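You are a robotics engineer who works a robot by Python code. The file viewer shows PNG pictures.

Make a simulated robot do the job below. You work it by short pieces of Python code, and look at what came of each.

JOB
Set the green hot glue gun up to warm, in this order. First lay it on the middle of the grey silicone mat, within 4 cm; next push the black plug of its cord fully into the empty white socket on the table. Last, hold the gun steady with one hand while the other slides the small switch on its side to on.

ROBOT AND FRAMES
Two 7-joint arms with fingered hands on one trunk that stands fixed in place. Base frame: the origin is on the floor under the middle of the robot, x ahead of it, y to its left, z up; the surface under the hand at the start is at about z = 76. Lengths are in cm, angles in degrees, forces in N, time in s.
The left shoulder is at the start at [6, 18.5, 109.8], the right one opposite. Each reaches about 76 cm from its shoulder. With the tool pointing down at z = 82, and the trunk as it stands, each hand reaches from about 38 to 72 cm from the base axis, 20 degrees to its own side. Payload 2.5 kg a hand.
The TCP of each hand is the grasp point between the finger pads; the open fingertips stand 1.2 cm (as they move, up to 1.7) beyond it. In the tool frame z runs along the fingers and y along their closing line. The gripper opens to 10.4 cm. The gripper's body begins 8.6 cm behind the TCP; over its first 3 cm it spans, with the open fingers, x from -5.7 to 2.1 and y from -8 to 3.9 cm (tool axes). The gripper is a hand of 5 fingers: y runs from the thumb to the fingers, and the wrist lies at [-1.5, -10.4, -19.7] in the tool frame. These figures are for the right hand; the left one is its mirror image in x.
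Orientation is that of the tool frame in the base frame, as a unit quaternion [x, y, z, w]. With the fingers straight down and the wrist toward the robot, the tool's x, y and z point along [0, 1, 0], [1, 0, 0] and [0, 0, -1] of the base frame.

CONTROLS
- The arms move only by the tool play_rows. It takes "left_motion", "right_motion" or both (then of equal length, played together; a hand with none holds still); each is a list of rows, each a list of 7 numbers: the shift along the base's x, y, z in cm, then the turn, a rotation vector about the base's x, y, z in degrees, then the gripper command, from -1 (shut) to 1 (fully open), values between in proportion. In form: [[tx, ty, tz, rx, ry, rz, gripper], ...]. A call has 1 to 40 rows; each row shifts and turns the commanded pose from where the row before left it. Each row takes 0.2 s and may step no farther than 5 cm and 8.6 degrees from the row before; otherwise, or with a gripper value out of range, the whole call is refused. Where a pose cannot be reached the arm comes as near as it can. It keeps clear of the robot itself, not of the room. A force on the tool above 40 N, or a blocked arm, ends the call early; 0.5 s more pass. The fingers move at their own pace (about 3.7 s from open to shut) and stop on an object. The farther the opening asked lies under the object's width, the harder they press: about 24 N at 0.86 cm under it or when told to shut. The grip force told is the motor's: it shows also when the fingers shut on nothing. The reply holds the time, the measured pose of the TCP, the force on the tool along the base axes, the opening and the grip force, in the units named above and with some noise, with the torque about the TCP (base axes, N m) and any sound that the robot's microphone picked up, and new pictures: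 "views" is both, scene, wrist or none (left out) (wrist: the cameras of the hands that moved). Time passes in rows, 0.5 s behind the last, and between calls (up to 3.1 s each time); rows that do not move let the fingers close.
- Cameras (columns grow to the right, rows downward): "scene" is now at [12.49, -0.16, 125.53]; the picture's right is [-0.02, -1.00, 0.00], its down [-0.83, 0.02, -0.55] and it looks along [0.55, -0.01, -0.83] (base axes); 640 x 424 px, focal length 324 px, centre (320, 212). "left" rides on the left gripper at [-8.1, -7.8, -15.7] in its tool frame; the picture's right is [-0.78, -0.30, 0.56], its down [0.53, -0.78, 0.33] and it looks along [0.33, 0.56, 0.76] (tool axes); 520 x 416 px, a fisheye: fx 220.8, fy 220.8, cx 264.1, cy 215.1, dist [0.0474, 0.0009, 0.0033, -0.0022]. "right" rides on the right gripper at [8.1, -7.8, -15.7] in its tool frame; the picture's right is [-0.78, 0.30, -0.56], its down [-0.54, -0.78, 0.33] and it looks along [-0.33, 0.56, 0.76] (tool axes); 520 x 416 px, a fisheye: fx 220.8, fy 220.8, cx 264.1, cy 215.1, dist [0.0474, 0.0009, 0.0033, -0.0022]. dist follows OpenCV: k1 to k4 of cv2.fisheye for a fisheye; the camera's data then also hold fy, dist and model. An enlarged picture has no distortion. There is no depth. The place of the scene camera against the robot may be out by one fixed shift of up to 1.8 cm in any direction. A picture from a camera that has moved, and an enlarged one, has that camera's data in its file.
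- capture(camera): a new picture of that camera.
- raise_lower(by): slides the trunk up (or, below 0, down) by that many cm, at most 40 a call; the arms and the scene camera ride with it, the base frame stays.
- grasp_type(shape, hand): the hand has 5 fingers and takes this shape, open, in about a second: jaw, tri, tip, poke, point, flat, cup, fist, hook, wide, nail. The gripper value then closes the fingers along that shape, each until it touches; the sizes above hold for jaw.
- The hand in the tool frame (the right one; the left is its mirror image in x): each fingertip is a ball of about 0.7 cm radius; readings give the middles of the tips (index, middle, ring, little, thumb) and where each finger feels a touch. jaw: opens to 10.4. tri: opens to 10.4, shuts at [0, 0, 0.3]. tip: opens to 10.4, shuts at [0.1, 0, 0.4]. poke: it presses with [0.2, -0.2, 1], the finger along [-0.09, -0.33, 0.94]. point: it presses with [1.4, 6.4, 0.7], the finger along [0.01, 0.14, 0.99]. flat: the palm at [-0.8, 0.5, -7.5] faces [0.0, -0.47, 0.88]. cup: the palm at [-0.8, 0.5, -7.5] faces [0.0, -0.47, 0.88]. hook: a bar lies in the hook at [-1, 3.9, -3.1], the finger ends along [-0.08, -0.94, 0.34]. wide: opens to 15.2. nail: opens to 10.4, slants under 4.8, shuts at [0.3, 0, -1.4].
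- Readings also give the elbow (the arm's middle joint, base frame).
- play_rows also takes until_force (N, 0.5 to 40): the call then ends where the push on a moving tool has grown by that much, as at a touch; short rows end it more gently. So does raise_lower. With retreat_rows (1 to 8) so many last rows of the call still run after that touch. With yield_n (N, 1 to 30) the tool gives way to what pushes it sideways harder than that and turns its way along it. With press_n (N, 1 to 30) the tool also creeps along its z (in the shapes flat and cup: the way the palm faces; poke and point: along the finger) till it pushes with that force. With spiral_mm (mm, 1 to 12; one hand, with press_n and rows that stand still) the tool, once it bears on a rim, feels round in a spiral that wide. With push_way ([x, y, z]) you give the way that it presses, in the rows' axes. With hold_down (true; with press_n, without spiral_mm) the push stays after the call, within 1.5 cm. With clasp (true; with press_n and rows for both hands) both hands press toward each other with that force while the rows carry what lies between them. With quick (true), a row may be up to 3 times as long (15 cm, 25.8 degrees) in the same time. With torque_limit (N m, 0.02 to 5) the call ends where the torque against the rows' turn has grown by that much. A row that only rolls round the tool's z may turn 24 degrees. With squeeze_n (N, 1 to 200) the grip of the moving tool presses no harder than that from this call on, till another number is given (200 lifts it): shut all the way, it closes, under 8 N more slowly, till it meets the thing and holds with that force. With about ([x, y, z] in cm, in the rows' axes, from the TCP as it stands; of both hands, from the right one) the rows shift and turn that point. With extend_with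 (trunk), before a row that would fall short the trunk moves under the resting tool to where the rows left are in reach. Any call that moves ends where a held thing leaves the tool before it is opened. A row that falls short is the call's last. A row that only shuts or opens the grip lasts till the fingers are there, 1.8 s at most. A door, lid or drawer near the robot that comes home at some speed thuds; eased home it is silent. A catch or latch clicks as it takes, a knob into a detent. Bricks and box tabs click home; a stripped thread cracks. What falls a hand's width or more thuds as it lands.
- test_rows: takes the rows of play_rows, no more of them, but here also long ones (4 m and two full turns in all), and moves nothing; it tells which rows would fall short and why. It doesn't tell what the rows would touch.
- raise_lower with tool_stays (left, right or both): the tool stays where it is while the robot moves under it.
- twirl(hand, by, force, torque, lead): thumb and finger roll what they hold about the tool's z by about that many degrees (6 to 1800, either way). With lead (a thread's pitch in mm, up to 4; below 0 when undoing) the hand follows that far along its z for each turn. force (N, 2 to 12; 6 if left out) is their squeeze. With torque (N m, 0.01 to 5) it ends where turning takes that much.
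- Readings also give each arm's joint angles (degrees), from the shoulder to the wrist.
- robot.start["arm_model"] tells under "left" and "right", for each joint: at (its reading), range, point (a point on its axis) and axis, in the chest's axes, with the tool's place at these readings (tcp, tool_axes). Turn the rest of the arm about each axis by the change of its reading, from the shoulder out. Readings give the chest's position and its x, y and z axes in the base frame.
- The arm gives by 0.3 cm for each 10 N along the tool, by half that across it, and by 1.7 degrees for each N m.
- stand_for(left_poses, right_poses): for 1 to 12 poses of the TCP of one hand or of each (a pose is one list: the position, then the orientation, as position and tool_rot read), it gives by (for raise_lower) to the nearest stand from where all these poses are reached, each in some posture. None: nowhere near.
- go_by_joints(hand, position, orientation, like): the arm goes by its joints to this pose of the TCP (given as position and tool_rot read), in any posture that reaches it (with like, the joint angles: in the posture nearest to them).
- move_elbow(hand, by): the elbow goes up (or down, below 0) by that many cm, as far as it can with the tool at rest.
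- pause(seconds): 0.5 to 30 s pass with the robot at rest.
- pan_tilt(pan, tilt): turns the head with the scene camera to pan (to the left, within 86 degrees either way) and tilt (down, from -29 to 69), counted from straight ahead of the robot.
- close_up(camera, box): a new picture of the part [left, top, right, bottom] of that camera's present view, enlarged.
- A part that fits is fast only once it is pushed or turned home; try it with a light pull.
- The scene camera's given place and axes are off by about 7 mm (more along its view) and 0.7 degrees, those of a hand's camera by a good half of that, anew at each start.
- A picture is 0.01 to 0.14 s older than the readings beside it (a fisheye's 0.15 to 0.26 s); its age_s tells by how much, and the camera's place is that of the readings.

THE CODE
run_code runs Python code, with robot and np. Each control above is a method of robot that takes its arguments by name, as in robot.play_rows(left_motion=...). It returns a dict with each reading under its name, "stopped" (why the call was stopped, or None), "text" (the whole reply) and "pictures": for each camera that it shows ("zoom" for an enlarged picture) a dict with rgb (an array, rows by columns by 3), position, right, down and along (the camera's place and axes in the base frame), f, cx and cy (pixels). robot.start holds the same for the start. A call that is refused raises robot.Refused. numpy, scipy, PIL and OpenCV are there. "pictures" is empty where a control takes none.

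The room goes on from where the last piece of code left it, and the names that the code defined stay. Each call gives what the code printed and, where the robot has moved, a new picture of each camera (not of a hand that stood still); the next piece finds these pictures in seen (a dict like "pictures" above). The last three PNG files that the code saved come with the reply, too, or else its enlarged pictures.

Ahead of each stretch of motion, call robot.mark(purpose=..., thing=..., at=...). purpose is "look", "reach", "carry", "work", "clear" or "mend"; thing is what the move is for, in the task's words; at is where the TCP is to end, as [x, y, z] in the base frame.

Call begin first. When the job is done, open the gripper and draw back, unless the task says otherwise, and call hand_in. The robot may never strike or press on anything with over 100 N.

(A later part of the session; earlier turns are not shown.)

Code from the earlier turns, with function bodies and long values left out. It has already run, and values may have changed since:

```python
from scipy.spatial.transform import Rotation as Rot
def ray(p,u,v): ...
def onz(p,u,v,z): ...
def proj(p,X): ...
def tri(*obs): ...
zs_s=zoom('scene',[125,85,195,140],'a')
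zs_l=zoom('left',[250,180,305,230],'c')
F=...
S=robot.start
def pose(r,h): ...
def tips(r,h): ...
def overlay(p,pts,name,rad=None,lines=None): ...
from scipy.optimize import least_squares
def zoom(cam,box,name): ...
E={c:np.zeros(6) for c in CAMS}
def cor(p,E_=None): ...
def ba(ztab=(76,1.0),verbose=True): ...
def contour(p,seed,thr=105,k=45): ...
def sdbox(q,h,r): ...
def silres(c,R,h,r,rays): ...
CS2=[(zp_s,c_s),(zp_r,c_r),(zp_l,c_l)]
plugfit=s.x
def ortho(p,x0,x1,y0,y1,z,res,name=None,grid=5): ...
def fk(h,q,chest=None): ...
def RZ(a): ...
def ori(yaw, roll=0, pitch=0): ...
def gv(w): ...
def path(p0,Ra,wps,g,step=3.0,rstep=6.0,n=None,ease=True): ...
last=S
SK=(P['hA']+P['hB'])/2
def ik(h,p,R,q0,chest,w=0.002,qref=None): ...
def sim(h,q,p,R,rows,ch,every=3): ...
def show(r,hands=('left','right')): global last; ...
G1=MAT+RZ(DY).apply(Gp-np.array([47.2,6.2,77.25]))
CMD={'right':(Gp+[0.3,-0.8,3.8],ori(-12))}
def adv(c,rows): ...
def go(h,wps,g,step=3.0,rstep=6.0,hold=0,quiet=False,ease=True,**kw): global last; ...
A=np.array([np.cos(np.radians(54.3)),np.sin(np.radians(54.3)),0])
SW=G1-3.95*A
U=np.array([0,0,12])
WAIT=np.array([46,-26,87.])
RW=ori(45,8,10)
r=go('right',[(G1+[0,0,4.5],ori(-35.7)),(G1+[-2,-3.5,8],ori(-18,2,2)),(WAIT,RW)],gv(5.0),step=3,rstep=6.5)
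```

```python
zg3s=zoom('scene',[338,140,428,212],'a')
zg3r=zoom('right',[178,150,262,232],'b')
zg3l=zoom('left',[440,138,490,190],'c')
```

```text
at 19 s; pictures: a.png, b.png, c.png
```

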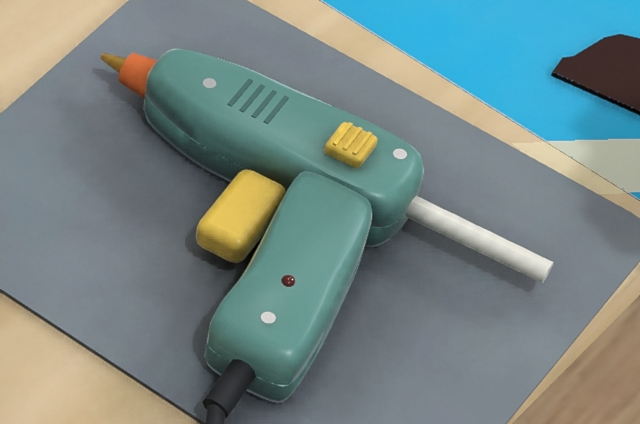

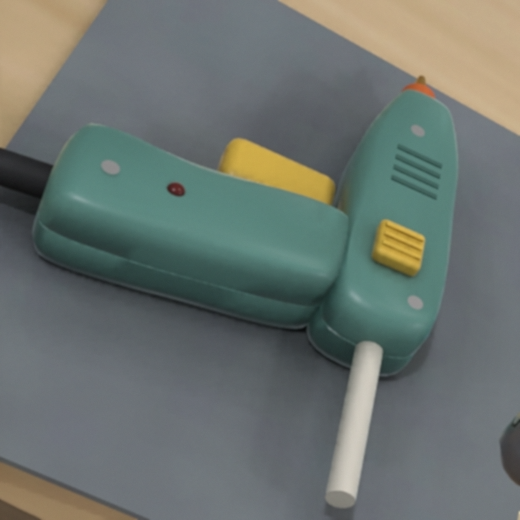

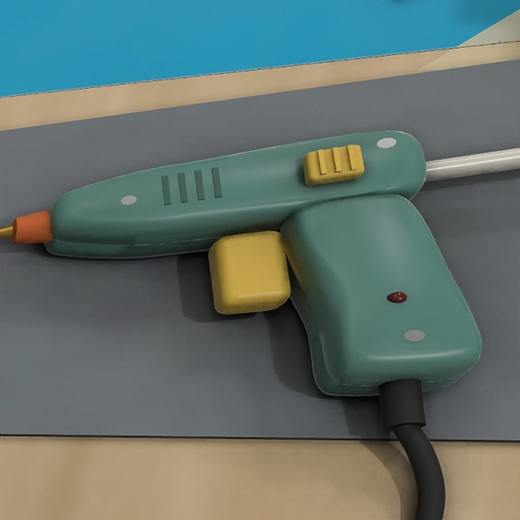

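```python
F.update({'scrF2':[(zg3s,209,83),(zg3r,418,131),(zg3l,128,199.5)],
'scrR2':[(zg3s,400,154),(zg3r,415.5,302.5),(zg3l,386,143.5)],
'scrH2':[(zg3s,268,317.5),(zg3r,111,168),(zg3l,414,336)],
'led2':[(zg3s,288.5,281),(zg3r,176.5,189.5),(zg3l,397.5,297.5)],
'sw2':[(zg3s,352,138),(zg3r,401,243),(zg3l,334.5,159)]})
P,ZT=ba()
robot.mark(purpose='reach',thing='black plug',at=[71.5,20.8,79.1])
r=robot.raise_lower(by=-12,tool_stays='right'); show(r)
```

```text
{'scene': array([-0.6 ,  0.26,  0.67,  0.31, -0.15, -0.4 ]), 'right': array([-0.15, -0.08,  0.1 , -0.43, -0.3 ,  0.02]), 'left': array([-0.22,  0.1 ,  0.17, -0.19,  0.63, -0.07])} table 75.46140201662452 cost 14.564841130491462
scrF [49.82  9.66 78.34] [0.01, 0.03, 0.02, 0.03]
scrR [49.42  2.98 78.34] [0.02, 0.02, 0.01]
scrH [41.34  4.72 78.38] [0.03, 0.02, 0.01, 0.04]
led [42.96  4.61 78.34] [0.01, 0.02, 0.01, 0.01]
noz [50.76 13.74 77.03] [0.04, 0.02, 0.02, 0.01]
sw [48.9   4.5  78.84] [0.04, 0.06, 0.03]
hA [70.88 35.32 79.13] [0.01, 0.03, 0.03, 0.03]
hB [72.26 33.99 79.09] [0.02, 0.02, 0.02, 0.02]
red [81.6  17.68 75.48] [0.02, 0.01, 0.02]
dot [67.   19.21 75.54] [0.02, 0.02, 0.01]
sA [73.23 40.59 78.16] [0.01, 0.01, 0.0]
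sB [77.43 36.28 78.17] [0.02, 0.03, 0.01]
c1 [ 69.44 -10.65  75.81] [0.02, 0.04, 0.03]
c2 [ 70.4  -13.91  75.74] [0.03, 0.05, 0.03]
c3 [ 57.99 -24.56  75.85] [0.02, 0.02]
c4 [ 60.28 -21.47  75.74] [0.03, 0.03]
c5 [ 68.71 -33.19  75.8 ] [0.02, 0.02]
brush [ 73.13 -38.12  75.9 ] [0.05, 0.05]
scrF2 [57.25 -8.78 78.46] [0.01, 0.02, 0.02]
scrR2 [ 54.04 -14.65  78.5 ] [0.01, 0.02, 0.02]
scrH2 [47.47 -9.72 78.49] [0.03, 0.02, 0.02]
led2 [ 48.88 -10.49  78.49] [0.01, 0.01, 0.01]
sw2 [ 54.25 -13.05  79.  ] [0.03, 0.07, 0.05]
stopped: None
time_s: 21.4
left_position: [45.42, 27.52, 97.54]
left_tool_rot: [0.708, 0.706, 0.0, -0.001]
left_wrist_force: [0.6, -0.2, 0.6]
left_moment: [0.01, 0.0, 0.0]
left_opening: 10.35
left_gripper_force: 0.0
left_shape: jaw
left_fingertips: [[-0.55, 5.78, 0.34], [1.16, 5.92, 0.47], [2.73, 5.94, 0.03], [4.41, 5.64, -1.98], [-0.01, -5.94, 0.25]]
left_joint angles: [77.5, 51.0, -25.8, 102.3, 63.9, -114.9, 28.5]
left_elbow: [23.52, 39.13, 96.14]
right_position: [46.18, -25.8, 87.02]
right_tool_rot: [0.378, 0.919, 0.105, -0.029]
right_wrist_force: [-0.1, 0.7, -0.5]
right_moment: [0.01, 0.0, -0.04]
right_opening: 5.08
right_gripper_force: 0.0
right_shape: tri
right_fingertips: [[0.78, 3.24, 0.39], [-0.88, 3.18, 0.34], [-2.49, -0.68, -5.61], [-3.6, -0.82, -6.14], [-0.02, -3.26, 0.34]]
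right_joint angles: [74.1, 74.0, -57.3, 93.4, 113.9, -68.3, -26.1]
right_elbow: [15.05, -44.12, 97.14]
chest position: [0.03, 0.04, 98.07]
at 21 s; pictures: scene, left
```

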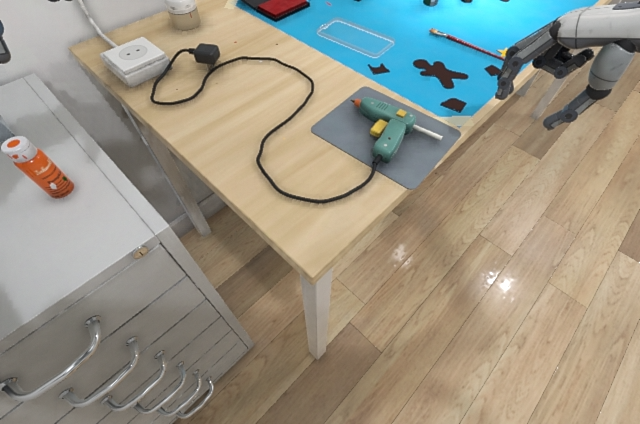

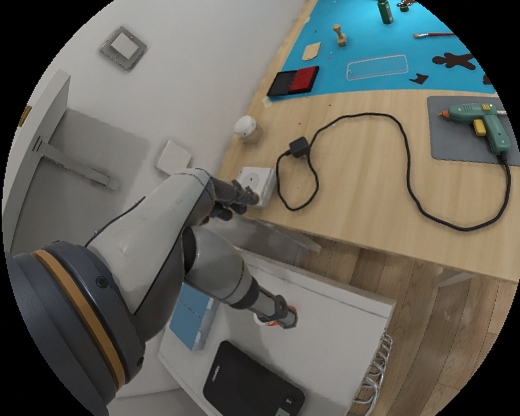

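```python
zs_s2=zoom('scene',[98,32,172,88],None); zp_s2=zoom('scene',[180,36,235,76],None); zp_l2=zoom('left',[280,128,320,168],None); zg4l=zoom('left',[435,95,515,160],None)
def fitplug(CSx,x0,size=None):
    rays=[(cor(p)['position'],np.array([ray(cor(p),*u)[1] for u in c])) for p,c in CSx]
    if size is None:
        s=least_squares(lambda x:silres(x[:3],Rot.from_euler('ZYX',x[3:6],degrees=True).as_matrix(),x[6:9],x[9],rays),x0,loss='soft_l1',f_scale=0.03)
    else:
        s=least_squares(lambda x:silres(x[:3],Rot.from_euler('ZYX',x[3:6],degrees=True).as_matrix(),size[:3],size[3],rays),x0[:6],loss='soft_l1',f_scale=0.03)
    print(s.x,np.std(s.fun)); return s.x
plugfit=fitplug(CS2,plugfit); cp=plugfit[:3]
RG=ori(-15.5,41,3)
TG=cp+[0,0,0.15]-RG.apply([0,0,0.33]); print(TG)
CMD['left']=(np.array([45.42,27.52,97.54]),ori(0))
PRE=TG-RG.apply([0,0,4.5])+[0,0,0.7]
rows=path(*CMD['left'],[(PRE+[-5,-0.5,6],ori(-12,32,3)),(PRE,RG),(TG,RG)],gv(6))
print(robot.test_rows(left_motion=rows)['text'])
robot.mark(purpose='reach',thing='black plug',at=TG.tolist())
r=robot.grasp_type(shape='tri',hand='left')
r=go('left',[(PRE+[-5,-0.5,6],ori(-12,32,3)),(PRE,RG)],gv(6),step=3,rstep=6)
def zat(cam,X,half,name):
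    p=robot.capture(camera=cam)['pictures'][cam]; p['cam']=cam; u=proj(cor(p),X); a=1.5 if cam=='scene' else 1
    H,W=p['rgb'].shape[:2]
    return zoom(cam,[max(0,u[0]-half*a),max(0,u[1]-half),min(W,u[0]+half*a),min(H,u[1]+half)],name)
zp_l3=zat('left',cp+[0,0,-.5],50,'a')
zs_l3=zat('left',SK,35,'b')
zp_s3=zat('scene',cp+[0,-1,1],30,'c')
```

```text
[ 71.63  20.99  78.67 -10.59   2.02   0.95   1.78   1.98   1.2    0.6 ] 0.02525017067602868
[71.56 20.78 79.07]
every row is in reach
left fingertips at the last pose, as now bent (base frame): [[77.1, 19.0, 78.7], [77.5, 20.3, 79.8], [77.8, 21.3, 81.2], [77.4, 21.3, 83.6], [65.9, 22.5, 78.6]]
stopped: None
time_s: 25.2
left_position: [70.73, 18.07, 83.16]
left_tool_rot: [0.741, 0.573, 0.294, -0.192]
left_wrist_force: [0.0, 0.5, 0.3]
left_moment: [-0.03, -0.03, 0.04]
left_opening: 5.91
left_gripper_force: 0.0
left_shape: tri
left_fingertips: [[-0.96, 3.69, 0.39], [0.9, 3.7, 0.42], [2.5, -0.73, -5.49], [3.59, -0.81, -6.26], [0.08, -3.79, 0.29]]
left_joint angles: [84.9, 7.6, -71.9, 37.5, 26.9, -64.1, 7.8]
left_elbow: [33.06, 20.05, 96.39]
left joints allow a turn about the tool's z of: [20.0, -40.0]
chest position: [-0.06, -0.02, 97.94]
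at 25 s; pictures: scene, left, a.png, b.png, c.png
```

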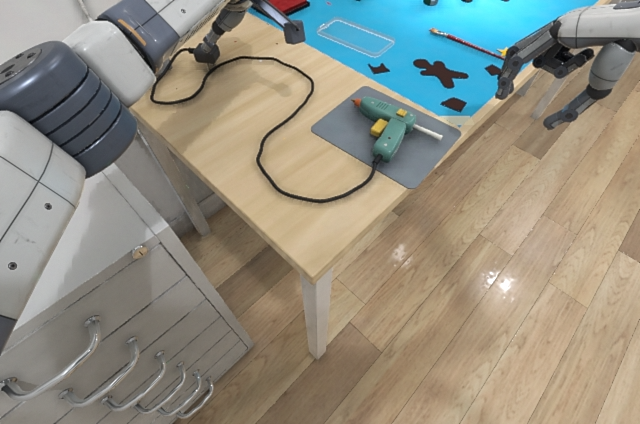

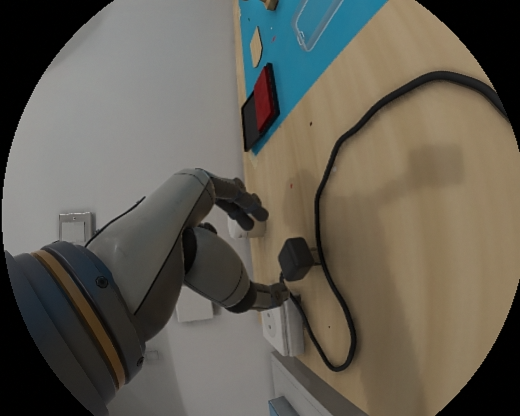

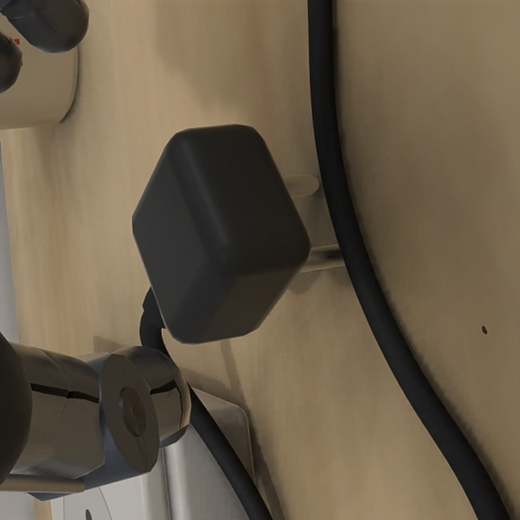

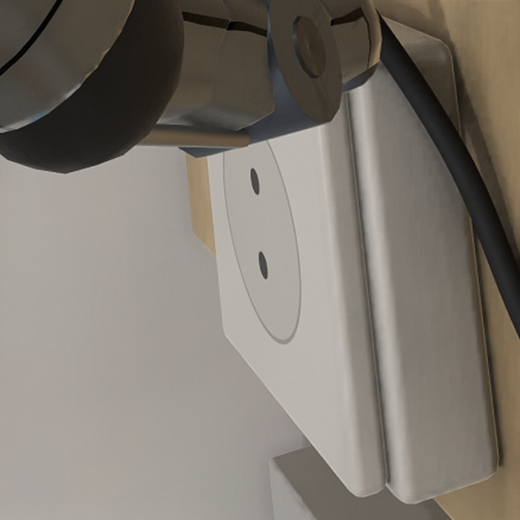

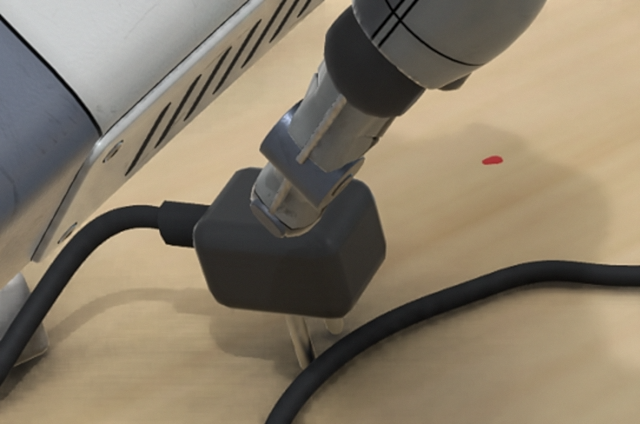

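```python
print(proj(cor(zs_l3),P['hA']),proj(cor(zs_l3),P['hB']),proj(cor(zp_l3),P['dot']),proj(cor(zp_s3),P['red']))
F['hA'].append((zs_l3,263,265));F['hB'].append((zs_l3,255,181));F['dot'].append((zp_l3,485,330));F['red'].append((zp_s3,492,160))
P,ZT=ba(verbose=False);print(E,ZT,P['hA'],P['hB'],[tri(*[(cor(p),u,v) for p,u,v in F[n]])[1] for n in ('hA','hB','dot','red')])
c_l3=[(176,133),(190,128),(215,125),(245,125),(258,133),(275,166),(292,201),(309,238),(310,255),(290,285),(270,312),(254,330),(235,337),(190,343),(173,338),(162,315),(148,275),(133,232),(134,215),(150,182),(165,152)]
c_s3=[(193,236),(200,262),(212,295),(228,308),(270,312),(330,318),(346,313),(366,286),(385,258),(384,232),(374,200),(366,186),(240,169),(222,190),(200,220)]
CS3=CS2+[(zp_l3,c_l3),(zp_s3,c_s3)]
plugfit=fitplug(CS3,plugfit)
pf=fitplug(CS3[3:],plugfit)
Rp=Rot.from_euler('ZYX',pf[3:6],degrees=True)
X,e=tri((cor(zp_l3),310,184),(cor(zp_s3),334,326));print(X,e,Rp.inv().apply(X-pf[:3]))
def pins(x,L=3.1):
    R=Rot.from_euler('ZYX',x[3:6],degrees=True)
    return [[x[:3]+R.apply([s*0.95,0,-z]) for z in (1.2,L)] for s in (-1,1)]
overlay(cor(zp_l3),tips(last,'left')[[0,1,4]],'a',0.7,pins(pf))
overlay(cor(zp_s3),tips(last,'left')[[0,1,4]],'b',0.7,pins(pf))
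```

```text
[271.84 280.12] [263.83 193.56] [501.34 340.32] [492.53 163.75]
{'scene': array([-0.57,  0.39,  0.74,  0.55, -0.17, -0.44]), 'right': array([-0.12, -0.09,  0.04, -0.3 , -0.19,  0.09]), 'left': array([-0.05,  0.24, -0.02,  0.03,  0.33, -0.21])} 75.59461899289906 [71.1  35.41 79.14] [72.47 34.06 79.12] [[0.01, 0.08, 0.02, 0.03, 0.08], [0.02, 0.06, 0.01, 0.03, 0.07], [0.01, 0.05, 0.01, 0.03], [0.04, 0.04, 0.05, 0.04]]
[ 71.76  21.    78.76 -10.86   1.13   0.68   1.77   1.98   1.17   0.57] 0.02953666435845075
[ 71.79  21.02  78.76 -11.33   0.11   0.5    1.72   1.94   1.08   0.38] 0.03787043123629513
[72.73 20.83 75.86] [0.04, 0.04] [ 0.97 -0.02 -2.9 ]
at 25 s; pictures: a.png, b.png
```

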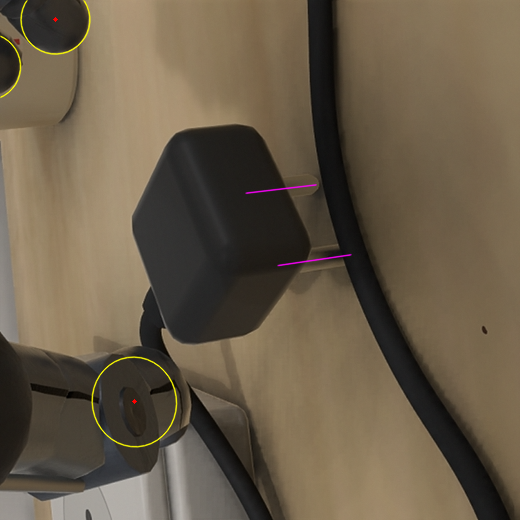

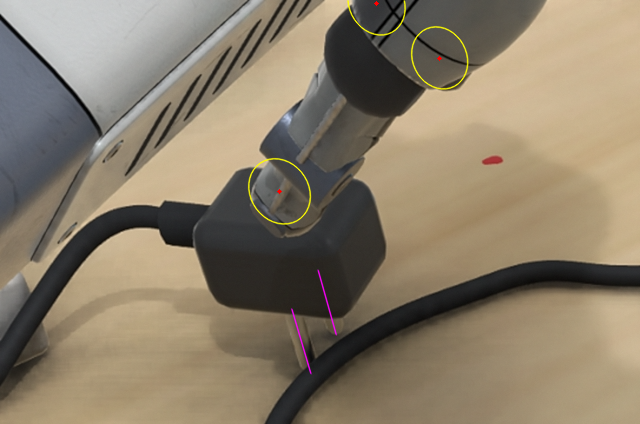

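```python
cp=np.array([71.77,21.01,78.76]); print(CMD['left'][0]-pose(last,'left')[0])
TG=cp+[0,0,0.2]-RG.apply([0,-0.05,0.33]); print(TG)
r=go('left',[(TG,RG)],gv(6),step=1.5,until_force=6)
z1=zat('left',cp+[0,0,-.3],55,None);z2=zat('scene',cp+[0,-.5,.5],27,None)
overlay(cor(z1),tips(r,'left')[[0,1,4]],'a',0.7,pins(pf));overlay(cor(z2),tips(r,'left')[[0,1,4]],'b',0.7,pins(pf))
print(Rp.inv().apply(tips(r,'left')-cp))
```

```text
[-0.13 -0.08 -0.  ]
[71.75 20.79 79.21]
stopped: None
time_s: 27.7
left_position: [71.81, 20.64, 79.01]
left_tool_rot: [0.74, 0.574, 0.293, -0.192]
left_wrist_force: [0.3, 0.6, -0.3]
left_moment: [0.03, -0.01, 0.01]
left_opening: 5.91
left_gripper_force: 0.0
left_shape: tri
left_fingertips: [[-0.96, 3.69, 0.39], [0.9, 3.7, 0.42], [2.5, -0.73, -5.49], [3.59, -0.81, -6.26], [0.08, -3.79, 0.29]]
left_joint angles: [81.5, 7.4, -71.7, 30.3, 25.9, -55.5, 6.7]
left_elbow: [32.68, 20.1, 94.65]
left joints allow a turn about the tool's z of: [10.0, -30.0]
chest position: [-0.06, -0.03, 97.94]
[[ 3.8  -1.1  -0.46]
 [ 3.85  0.34  0.72]
 [-1.05 -1.93  6.  ]
 [-1.18 -1.59  7.29]
 [-3.64  0.17 -0.12]]
at 28 s; pictures: scene, left, a.png, b.png
```

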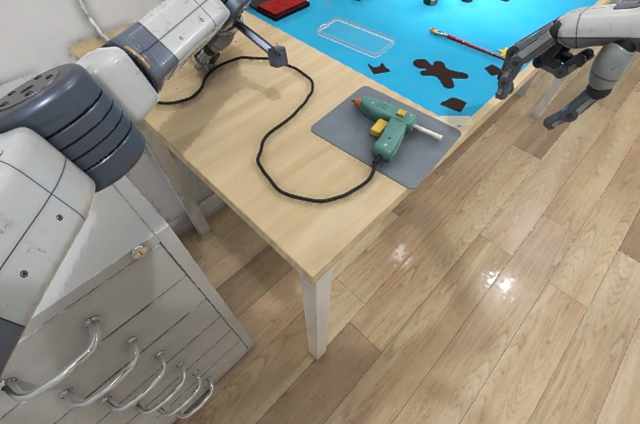

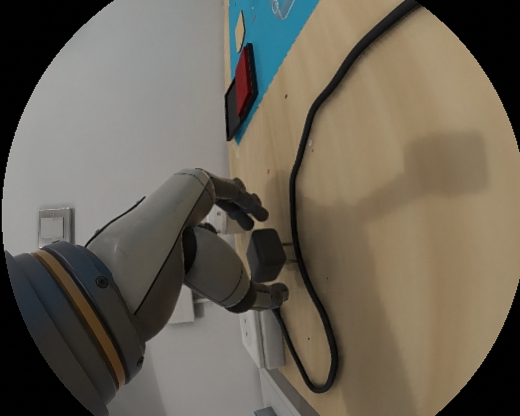

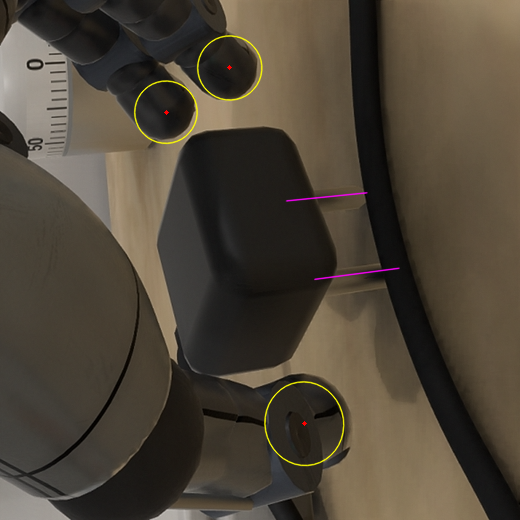

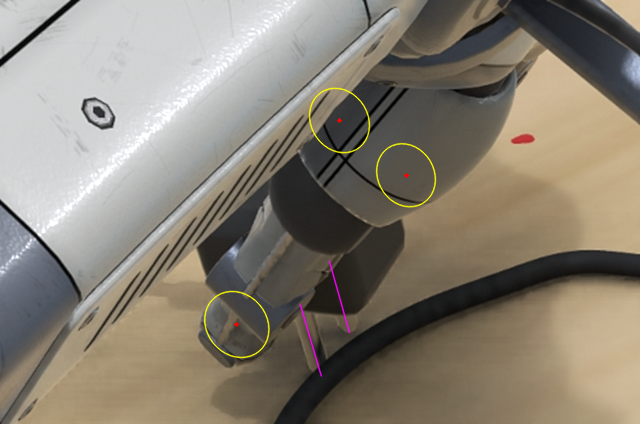

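```python
rows=[[-0.05,0.15,0.18,0,0,0,-1]]+[[0,0,0,0,0,0,-1]]*8
r=robot.play_rows(left_motion=rows); CMD['left']=adv(CMD['left'],rows); show(r,['left'])
z1=zat('left',cp+[0,0,-.3],50,None);z2=zat('scene',cp+[0,-.5,.5],27,None);z3=zat('right',cp,18,None)
for z,n in zip((z1,z2,z3),'abc'): overlay(cor(z),[],n,0.7,pins(pf))
print(Rp.inv().apply(tips(r,'left')-cp))
```

```text
stopped: None
time_s: 29.9
left_position: [71.73, 20.84, 79.24]
left_tool_rot: [0.74, 0.574, 0.293, -0.192]
left_wrist_force: [0.9, 0.3, 0.7]
left_mean force: [-0.21, 0.1, -0.05]
left_moment: [0.0, -0.01, 0.01]
left_opening: 2.76
left_gripper_force: 23.5
left_shape: tri
left_fingertips: [[-0.96, 2.16, 0.4], [0.85, 2.0, 0.42], [2.51, -0.69, -6.18], [3.57, -0.67, -6.68], [0.01, -2.4, 0.38]]
left_touch: [[-0.87, 1.62, 0.33], [0.9, 1.55, 0.32], -, -, [-0.01, -1.99, 0.31]]
left_joint angles: [81.6, 7.8, -71.6, 30.6, 26.1, -55.7, 6.4]
left_elbow: [32.65, 20.78, 94.67]
left joints allow a turn about the tool's z of: [10.0, -30.0]
chest position: [-0.06, -0.03, 97.94]
[[ 2.16 -0.8  -0.33]
 [ 2.04  0.6   0.82]
 [-1.19 -2.19  6.77]
 [-1.2  -1.7   7.83]
 [-2.36  0.26  0.07]]
at 30 s; pictures: scene, left, a.png, b.png, c.png
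```

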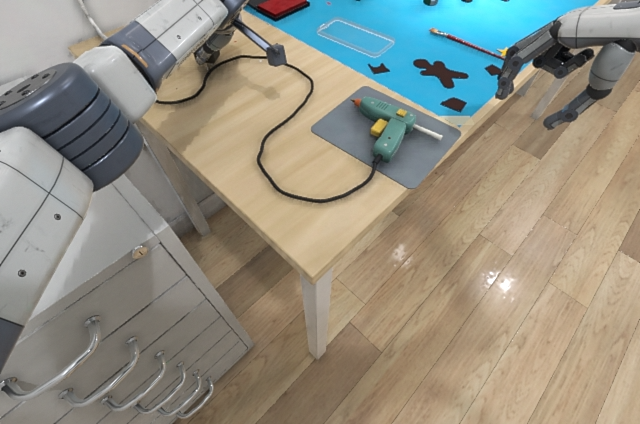

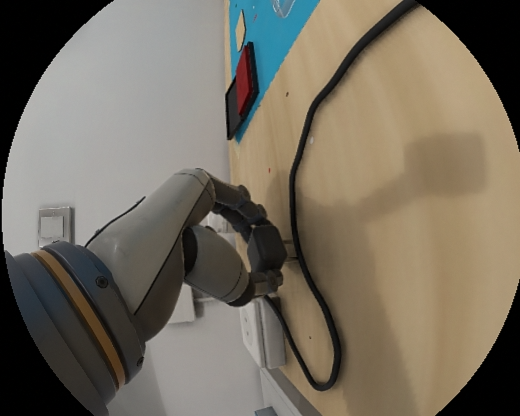

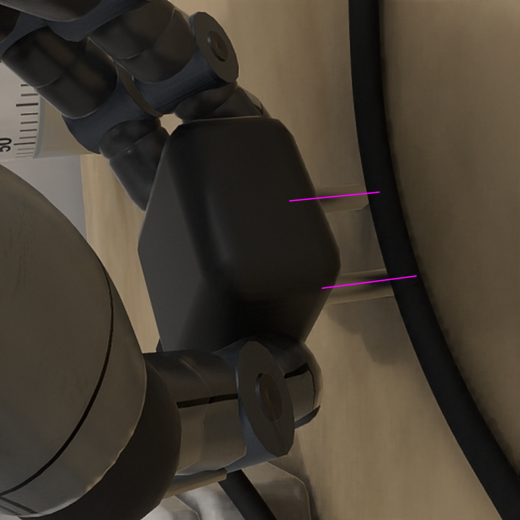

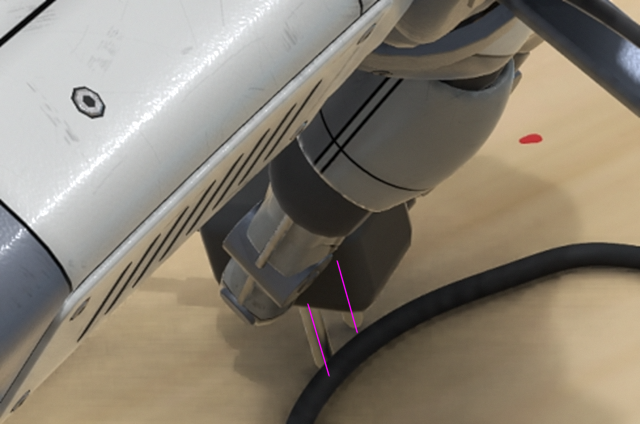

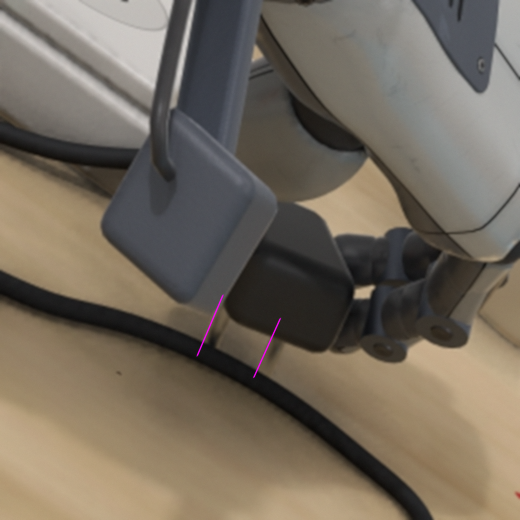

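```python
p,R=pose(last,'left')
Rp0=RZ(-11.5); cp0=cp+Rp0.apply([-0.07,0,0])
cT=R.inv().apply(cp0-p); RT=R.inv()*Rp0   # plug in tool frame
SK=(P['hA']+P['hB'])/2; d=P['sB']-P['sA']; print(SK,np.degrees(np.arctan2(d[1],d[0])))
def tool_for(c,Rpl):
    Rt=Rpl*RT.inv(); return np.array(c)-Rt.apply(cT),Rt
SY=-45.3
robot.mark(purpose='carry',thing='black plug',at=tool_for(SK+[0,0,4.1],RZ(SY))[0].tolist())
w=[tool_for(cp0+[0,0,2.5],Rp0),tool_for(cp0+[0,3,5.3],RZ(-17)),tool_for(SK+[0,-2,5.3],RZ(-42)),tool_for(SK+[0,0,4.1],RZ(SY))]
print(robot.test_rows(left_motion=path(*CMD['left'],w+[tool_for(SK+[0,0,1.0],RZ(SY))],-1))['text'])
r=go('left',w,-1,step=2,rstep=5)
z1=zat('left',SK+[0,0,2.6],55,'a');z2=zat('scene',SK+[0,0,2],27,'b');z3=zat('right',SK+[0,0,2],18,'c')
```

```text
[71.79 34.74 79.13] -45.578012824618675
every row is in reach
left fingertips at the last pose, as now bent (base frame): [[72.8, 32.7, 79.8], [73.8, 33.7, 81.0], [69.4, 34.0, 86.9], [69.7, 34.4, 88.0], [70.3, 36.5, 80.2]]
stopped: None
time_s: 32.5
left_position: [71.7, 34.55, 83.58]
left_tool_rot: [0.875, 0.334, 0.338, -0.097]
left_wrist_force: [-0.2, -1.4, -0.1]
left_moment: [-0.01, 0.01, 0.02]
left_opening: 2.76
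left_gripper_force: 23.7
left_shape: tri
left_fingertips: [[-0.96, 2.16, 0.4], [0.9, 1.97, 0.29], [2.57, -0.49, -6.49], [3.72, -0.64, -7.08], [0.01, -2.4, 0.38]]
left_touch: [[-0.87, 1.74, 0.33], [0.9, 1.59, 0.28], -, -, [0.05, -2.09, 0.27]]
left_joint angles: [81.9, 31.7, -54.5, 31.0, 76.8, -46.3, -73.8]
left_elbow: [29.9, 31.34, 95.43]
left joints allow a turn about the tool's z of: [0.0, -20.0]
chest position: [0.03, -0.03, 97.79]
at 32 s; pictures: scene, left, a.png, b.png, c.png
```

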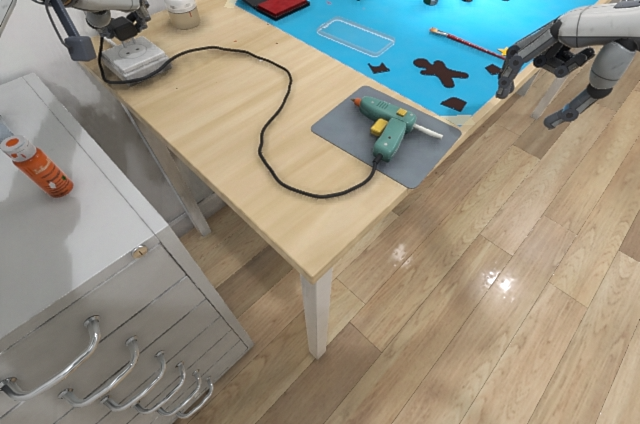

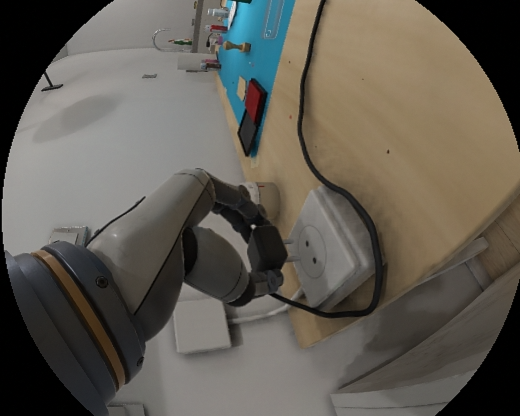

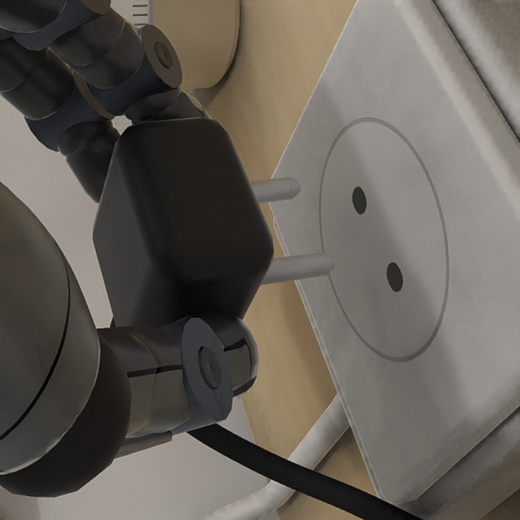

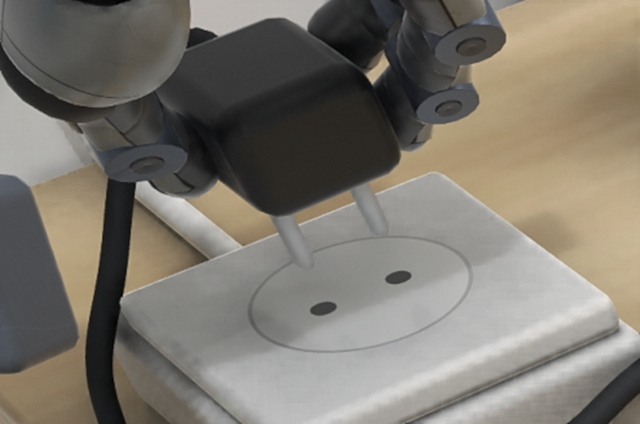

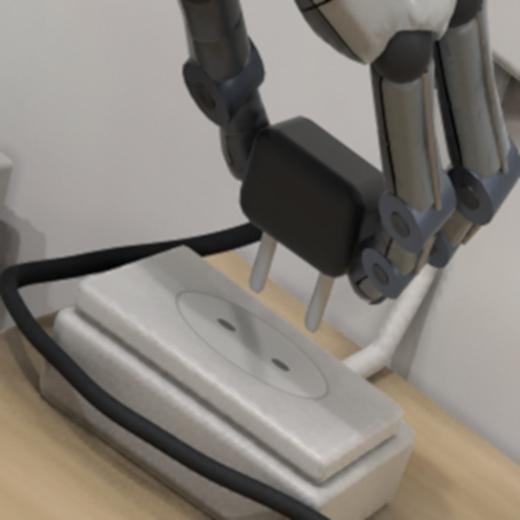

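```python
zh1,zh2,zh3=z1,z2,z3
y1=zat('left',SK+[0,0,1.2],22,'a');y2=zat('scene',SK+[0,0,1.1],12,'b');y3=zat('right',SK+[0,0,1.1],8,'c')
```

```text
at 32 s; pictures: a.png, b.png, c.png
```

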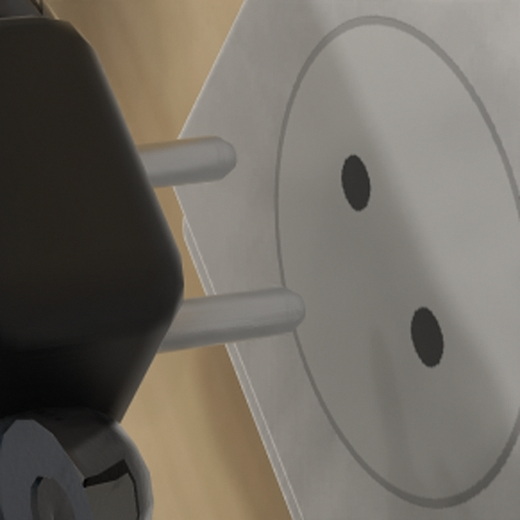

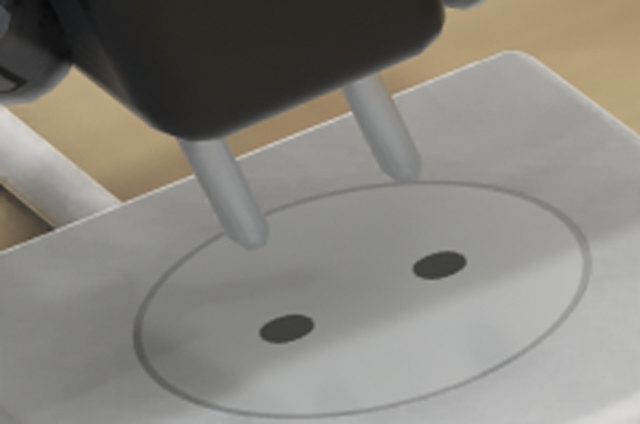

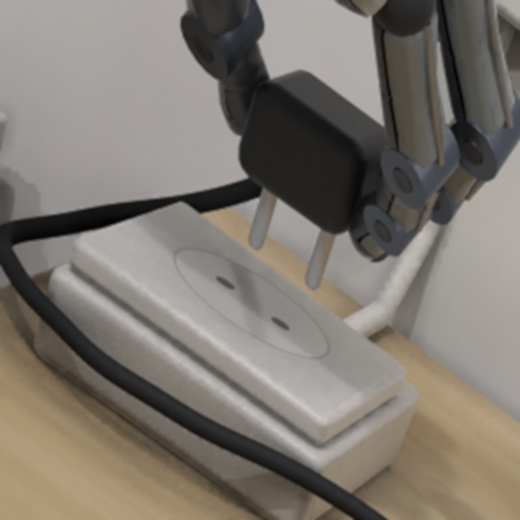

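```python
Rs=RZ(SY); HA=SK+Rs.apply([-.95,0,0]); HB=SK+Rs.apply([.95,0,0])
def local(p,ua,ub):
    q=cor(p); sh=np.zeros(3); es=[]
    for H,u in ((HA,ua),(HB,ub)):
        o,d=ray(q,*u); e=(H-o)-d*((H-o)@d); sh+=e/2; es.append(e)
    q['position']=q['position']+sh; print(p['cam'],'shift',sh,'diff',es[0]-es[1],'az',np.degrees(np.arctan2(d[1],d[0])).round(),'el',np.degrees(np.arcsin(d[2])).round()); return q
q1=local(y1,(427,337),(356,183)); q2=local(y2,(287,328.5),(439.5,265)); q3=local(zh3,(227,325),(281,365))
q1b=local(zh1,(395,277),(359.5,200)); q2b=local(zh2,(323,309),(398,277))
PO=[(q1,[(282,311),(170,325.5)],[(215,158),(150,167)]),(q2,[(249,230),(205,150)],[(402,164),(365,92)]),(q3,[(257,285),(269,238)],[(312,325),(326,280)])]
SO=[(q1b,[(130,124),(165,120),(205,119),(223,130),(240,166),(256,202),(271,238),(271,260),(255,293),(120,140),(105,188),(93,232),(100,272),(110,315)]),
    (q2b,[(220,37),(260,20),(285,20),(320,41),(365,72),(384,110),(399,150),(392,171),(350,189),(300,209),(275,215),(245,198)]),
    (q3,[(300,117),(275,124),(256,138),(248,170),(241,203),(250,222),(290,251),(330,276),(345,273),(330,134),(370,163)])]
def fitpose(PO,SO,x0,size=np.array([1.74,1.96,1.14,0.47])):
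    rays=[(q['position'],np.array([ray(q,*u)[1] for u in c])) for q,c in SO]
    def f(x):
        R=Rot.from_euler('ZYX',x[3:6],degrees=True); r=list(silres(x[:3],R.as_matrix(),x[6:9],x[9],rays)*0.6)+list((x[6:10]-size)*0.5)
        ax=R.apply([0,0,1])
        for q,*pp in PO:
            for s,o in zip((-1,1),pp):
                if o is None: continue
                T=x[:3]+R.apply([s*.95,0,-x[10]]); 
                if o[0] is not None:
                    c,d=ray(q,*o[0]); r+=list(np.cross(T-c,d))
                for u in o[1:]:
                    c,d=ray(q,*u); n=np.cross(d,ax); r.append((T-c)@n/np.linalg.norm(n))
        r.append((x[10]-2.87)*0.5)
        return np.array(r)
    s=least_squares(f,np.r_[x0,size,2.87],loss='soft_l1',f_scale=0.03); print(s.x,np.std(s.fun)); return s.x
x=fitpose(PO,SO,np.r_[SK+[0,0,4.1],SY,0,0])
Rx=Rot.from_euler('ZYX',x[3:6],degrees=True)
print('tip mid rel socket',Rs.inv().apply(x[:3]+Rx.apply([0,0,-x[10]-.2])-SK))
for i in (1,2):
    X,e=tri(*[(o[0],*o[i][0]) for o in PO]); print(Rs.inv().apply(X-SK),e)
p,R=pose(last,'left');print(p+R.apply(cT),(R*RT).as_euler('ZYX',degrees=True),CMD['left'][0]-p)
# socket yaw from plate edges
for q,a,b in ((cor(zs_s),(120,150),(362,36)),(cor(zs_s),(375,38),(520,158)),(cor(zs_l),(200,110),(410,137)),(q2b,(125,295),(425,174))):
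    d=onz(q,*b,79.1)-onz(q,*a,79.1);print(np.degrees(np.arctan2(d[1],d[0]))%90-90)
```

```text
left shift [ 0.2  -0.17  0.25] diff [ 0.02 -0.02 -0.02] az 12.0 el -30.0
scene shift [-0.04  0.02 -0.06] diff [ 0.   -0.01 -0.  ] az 29.0 el -26.0
right shift [-0.11  0.06 -0.  ] diff [ 0.01 -0.01  0.  ] az 59.0 el -17.0
left shift [ 0.2  -0.17  0.26] diff [ 0.03 -0.03 -0.02] az 12.0 el -30.0
scene shift [-0.04  0.01 -0.06] diff [ 0.01 -0.01  0.01] az 29.0 el -26.0
[ 72.    34.38  83.54 -45.42  -0.96   0.53   1.7    1.91   1.18   0.47   2.94] 0.1319607608714844
tip mid rel socket [ 0.46 -0.07  1.28]
[-0.59  0.03  1.33] [0.2, 0.33, 0.14]
[1.32 0.   1.38] [0.2, 0.34, 0.15]
[71.78 34.72 83.1 ] [-45.39  -0.22   0.11] [0.01 0.02 0.13]
-46.71580598448508
-45.28025764494049
-45.27459060281629
-45.23615197656867
at 32 s; pictures: none, as the robot has not moved
```

```python
print([z['age_s'] for z in (y1,y2,y3,zh1,zh2,zh3)])
y1b=zat('left',SK+[0,0,2.6],55,'a');y2b=zat('scene',SK+[0,0,2],27,'b');y3b=zat('right',SK+[0,0,2],18,'c')
print([z['position'] for z in (zh1,y1,y1b,zh2,y2,y2b,zh3,y3,y3b)])
r=robot.capture(camera='left');print(r['text'])
```

```text
[0.22, 0.025, 0.225, 0.22, 0.025, 0.225]
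[array([53.86, 29.94, 89.56]), array([53.86, 29.94, 89.56]), array([53.86, 29.94, 89.56]), array([ 12.5 ,  -0.16, 113.53]), array([ 12.5 ,  -0.16, 113.53]), array([ 12.5 ,  -0.16, 113.53]), array([ 34.36, -29.04, 101.98]), array([ 34.36, -29.04, 101.98]), array([ 34.36, -29.04, 101.98])]
taken
at 32 s; pictures: a.png, b.png, c.png
```

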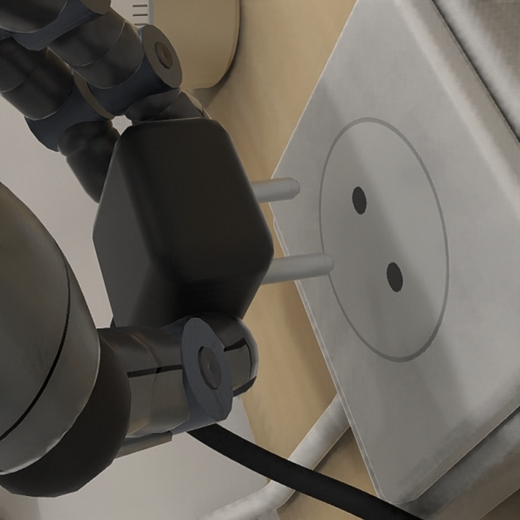

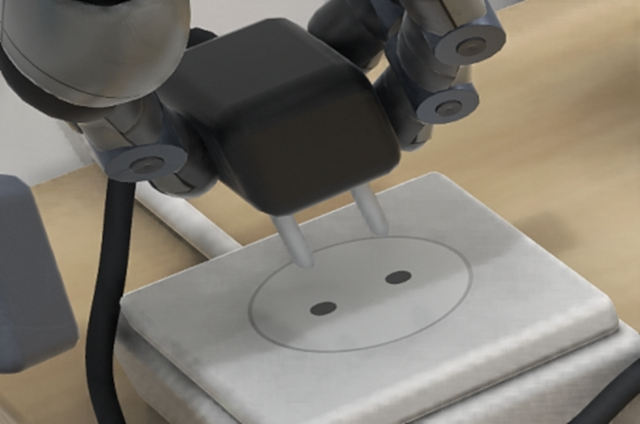

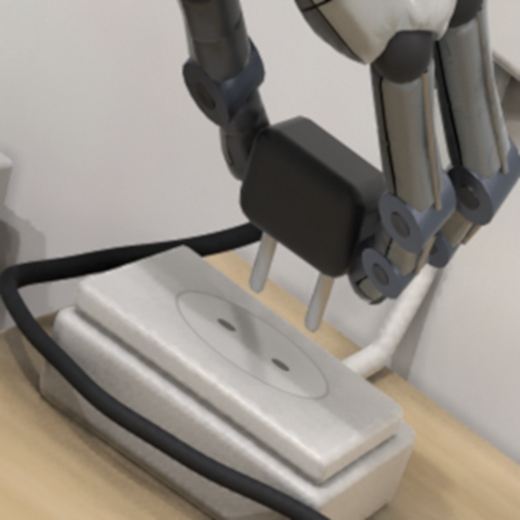

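```python
r=robot.pause(seconds=0.6); show(r,['left'])
y1b=zat('left',SK+[0,0,2.6],55,'a');y2b=zat('scene',SK+[0,0,2],20,'b');y3b=zat('right',SK+[0,0,2],18,'c')
```

```text
stopped: None
time_s: 33.1
left_position: [71.69, 34.59, 83.59]
left_tool_rot: [0.874, 0.335, 0.338, -0.099]
left_wrist_force: [-0.2, -0.2, -0.5]
left_mean force: [-0.27, -0.61, -0.56]
left_moment: [-0.01, -0.01, 0.01]
left_opening: 2.76
left_gripper_force: 24.2
left_shape: tri
left_fingertips: [[-0.96, 2.16, 0.4], [0.9, 1.97, 0.29], [2.57, -0.49, -6.49], [3.72, -0.64, -7.08], [0.01, -2.4, 0.38]]
left_touch: [[-0.81, 1.7, 0.26], [0.86, 1.61, 0.3], -, -, [-0.01, -2.0, 0.24]]
left_joint angles: [81.9, 31.7, -54.6, 31.1, 76.6, -46.2, -73.6]
left_elbow: [29.9, 31.34, 95.43]
chest position: [0.02, -0.04, 97.79]
at 33 s; pictures: scene, a.png, b.png, c.png
```

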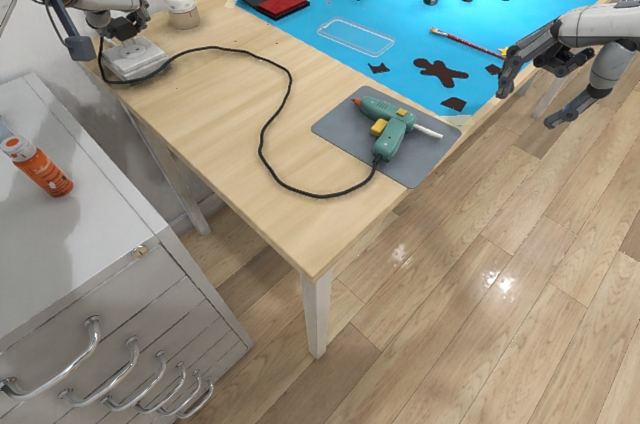

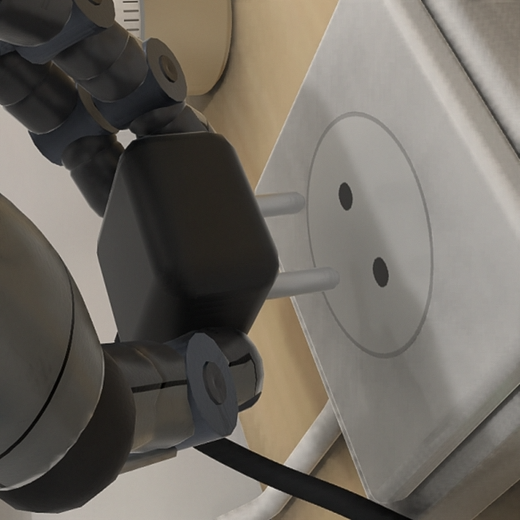

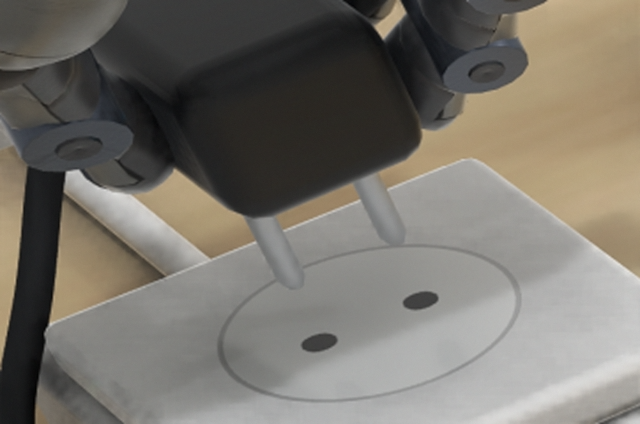

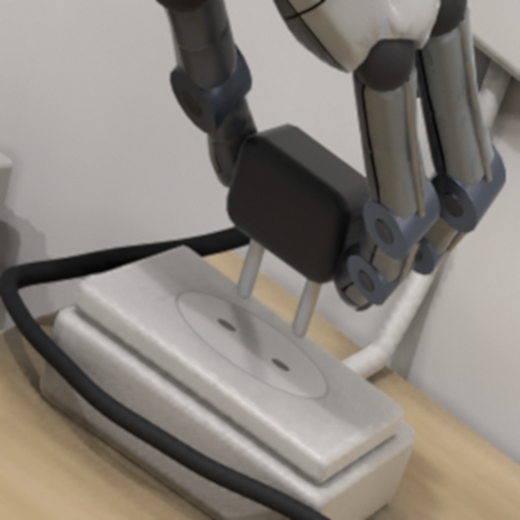

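```python
n1=local(y1b,(381,272),(346,196.5)); n2=local(y2b,(319.5,342.5),(420.5,300.5)); n3=local(y3b,(227,325),(281,365))
def remap(a,b,u): return (b['cx']+b['f']*(u[0]-a['cx'])/a['f'],b['cy']+b['f']*(u[1]-a['cy'])/a['f'])
PO2=[(n1,[remap(y1,y1b,u) for u in PO[0][1]],[remap(y1,y1b,u) for u in PO[0][2]]),
     (n2,[(291,276),(264,224)],[(393,233),(368,184)]),(n3,[(244,291),(256,244)],[(299.5,331),(313,286)])]
print(PO2[0][1:])
SO2=[(n1,[remap(zh1,y1b,u) for u in SO[0][1]]),(n2,[(375,24),(398,76),(421,130),(411,157),(360,178),(290,208),(255,217),(215,198)]),(n3,[(u-13,v+7) for u,v in SO[2][1]])]
x=fitpose(PO2,SO2,np.r_[SK+[0,0,4.1],SY,0,0])
Rx=Rot.from_euler('ZYX',x[3:6],degrees=True)
print('tip mid rel socket',Rs.inv().apply(x[:3]+Rx.apply([0,0,-x[10]-.2])-SK))
for i in (1,2):
    X,e=tri(*[(o[0],*o[i][0]) for o in PO2]); print(Rs.inv().apply(X-SK),e)
p,R=pose(last,'left');print(p+R.apply(cT),(R*RT).as_euler('ZYX',degrees=True),CMD['left'][0]-p)
```

```text
left shift [-0.02  0.02 -0.03] diff [ 0.01 -0.03  0.01] az 11.0 el -29.0
scene shift [-0.04  0.01 -0.06] diff [ 0.   -0.01 -0.  ] az 29.0 el -26.0
right shift [-0.11  0.06 -0.  ] diff [ 0.01 -0.01  0.  ] az 59.0 el -17.0
([(327.87872976595526, 278.6529487576039), (271.994205588205, 285.887998762759)], [(294.44780905247967, 202.31069697907), (262.01482627074955, 206.80141767192492)])
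[ 71.98  34.8   83.18 -44.89  -0.54   0.46   1.74   1.98   1.17   0.47   2.97] 0.026355678817786568
tip mid rel socket [0.13 0.21 0.88]
[-0.83  0.23  1.05] [0.04, 0.01, 0.04]
[1.1  0.23 1.08] [0.04, 0.02, 0.03]
[71.77 34.76 83.11] [-45.18  -0.08   0.22] [ 0.02 -0.02  0.12]
at 33 s; pictures: none, as the robot has not moved
```

```python
c,R=CMD['left']; dxy=Rs.apply([-0.11,-0.18,0])
HOME=c+dxy+[0,0,-2.85]
robot.mark(purpose='work',thing='black plug into the white socket',at=HOME.tolist())
rows=[[*(dxy/2+[0,0,-.15]),0,0,0,-1]]*2+[[0,0,-0.15,0,0,0,-1]]*10
r=robot.play_rows(left_motion=rows,until_force=6); show(r,['left'])
CMD['left']=adv(CMD['left'],rows) if r['stopped'] is None else pose(r,'left')
y1=zat('left',SK+[0,0,1.6],55,'a');y2=zat('scene',SK+[0,0,1.3],20,'b');y3=zat('right',SK+[0,0,2],18,'c')
```

```text
stopped: None
time_s: 35.9
left_position: [71.46, 34.5, 82.18]
left_tool_rot: [0.874, 0.334, 0.338, -0.1]
left_wrist_force: [-2.8, 0.8, 3.3]
left_moment: [-0.01, 0.06, -0.06]
left_opening: 2.75
left_gripper_force: 24.0
left_shape: tri
left_fingertips: [[-0.93, 2.09, 0.3], [1.01, 2.01, 0.33], [2.52, -0.42, -6.57], [3.72, -0.64, -7.08], [0.01, -2.4, 0.38]]
left_touch: [[-0.92, 1.73, 0.26], [0.96, 1.61, 0.32], -, -, [0.0, -1.98, 0.35]]
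left_joint angles: [79.7, 32.1, -54.2, 32.1, 76.5, -44.7, -73.7]
left_elbow: [29.3, 31.57, 94.82]
left joints allow a turn about the tool's z of: [0.0, -20.0]
chest position: [-0.02, -0.01, 97.79]
at 36 s; pictures: scene, left, a.png, b.png, c.png
```

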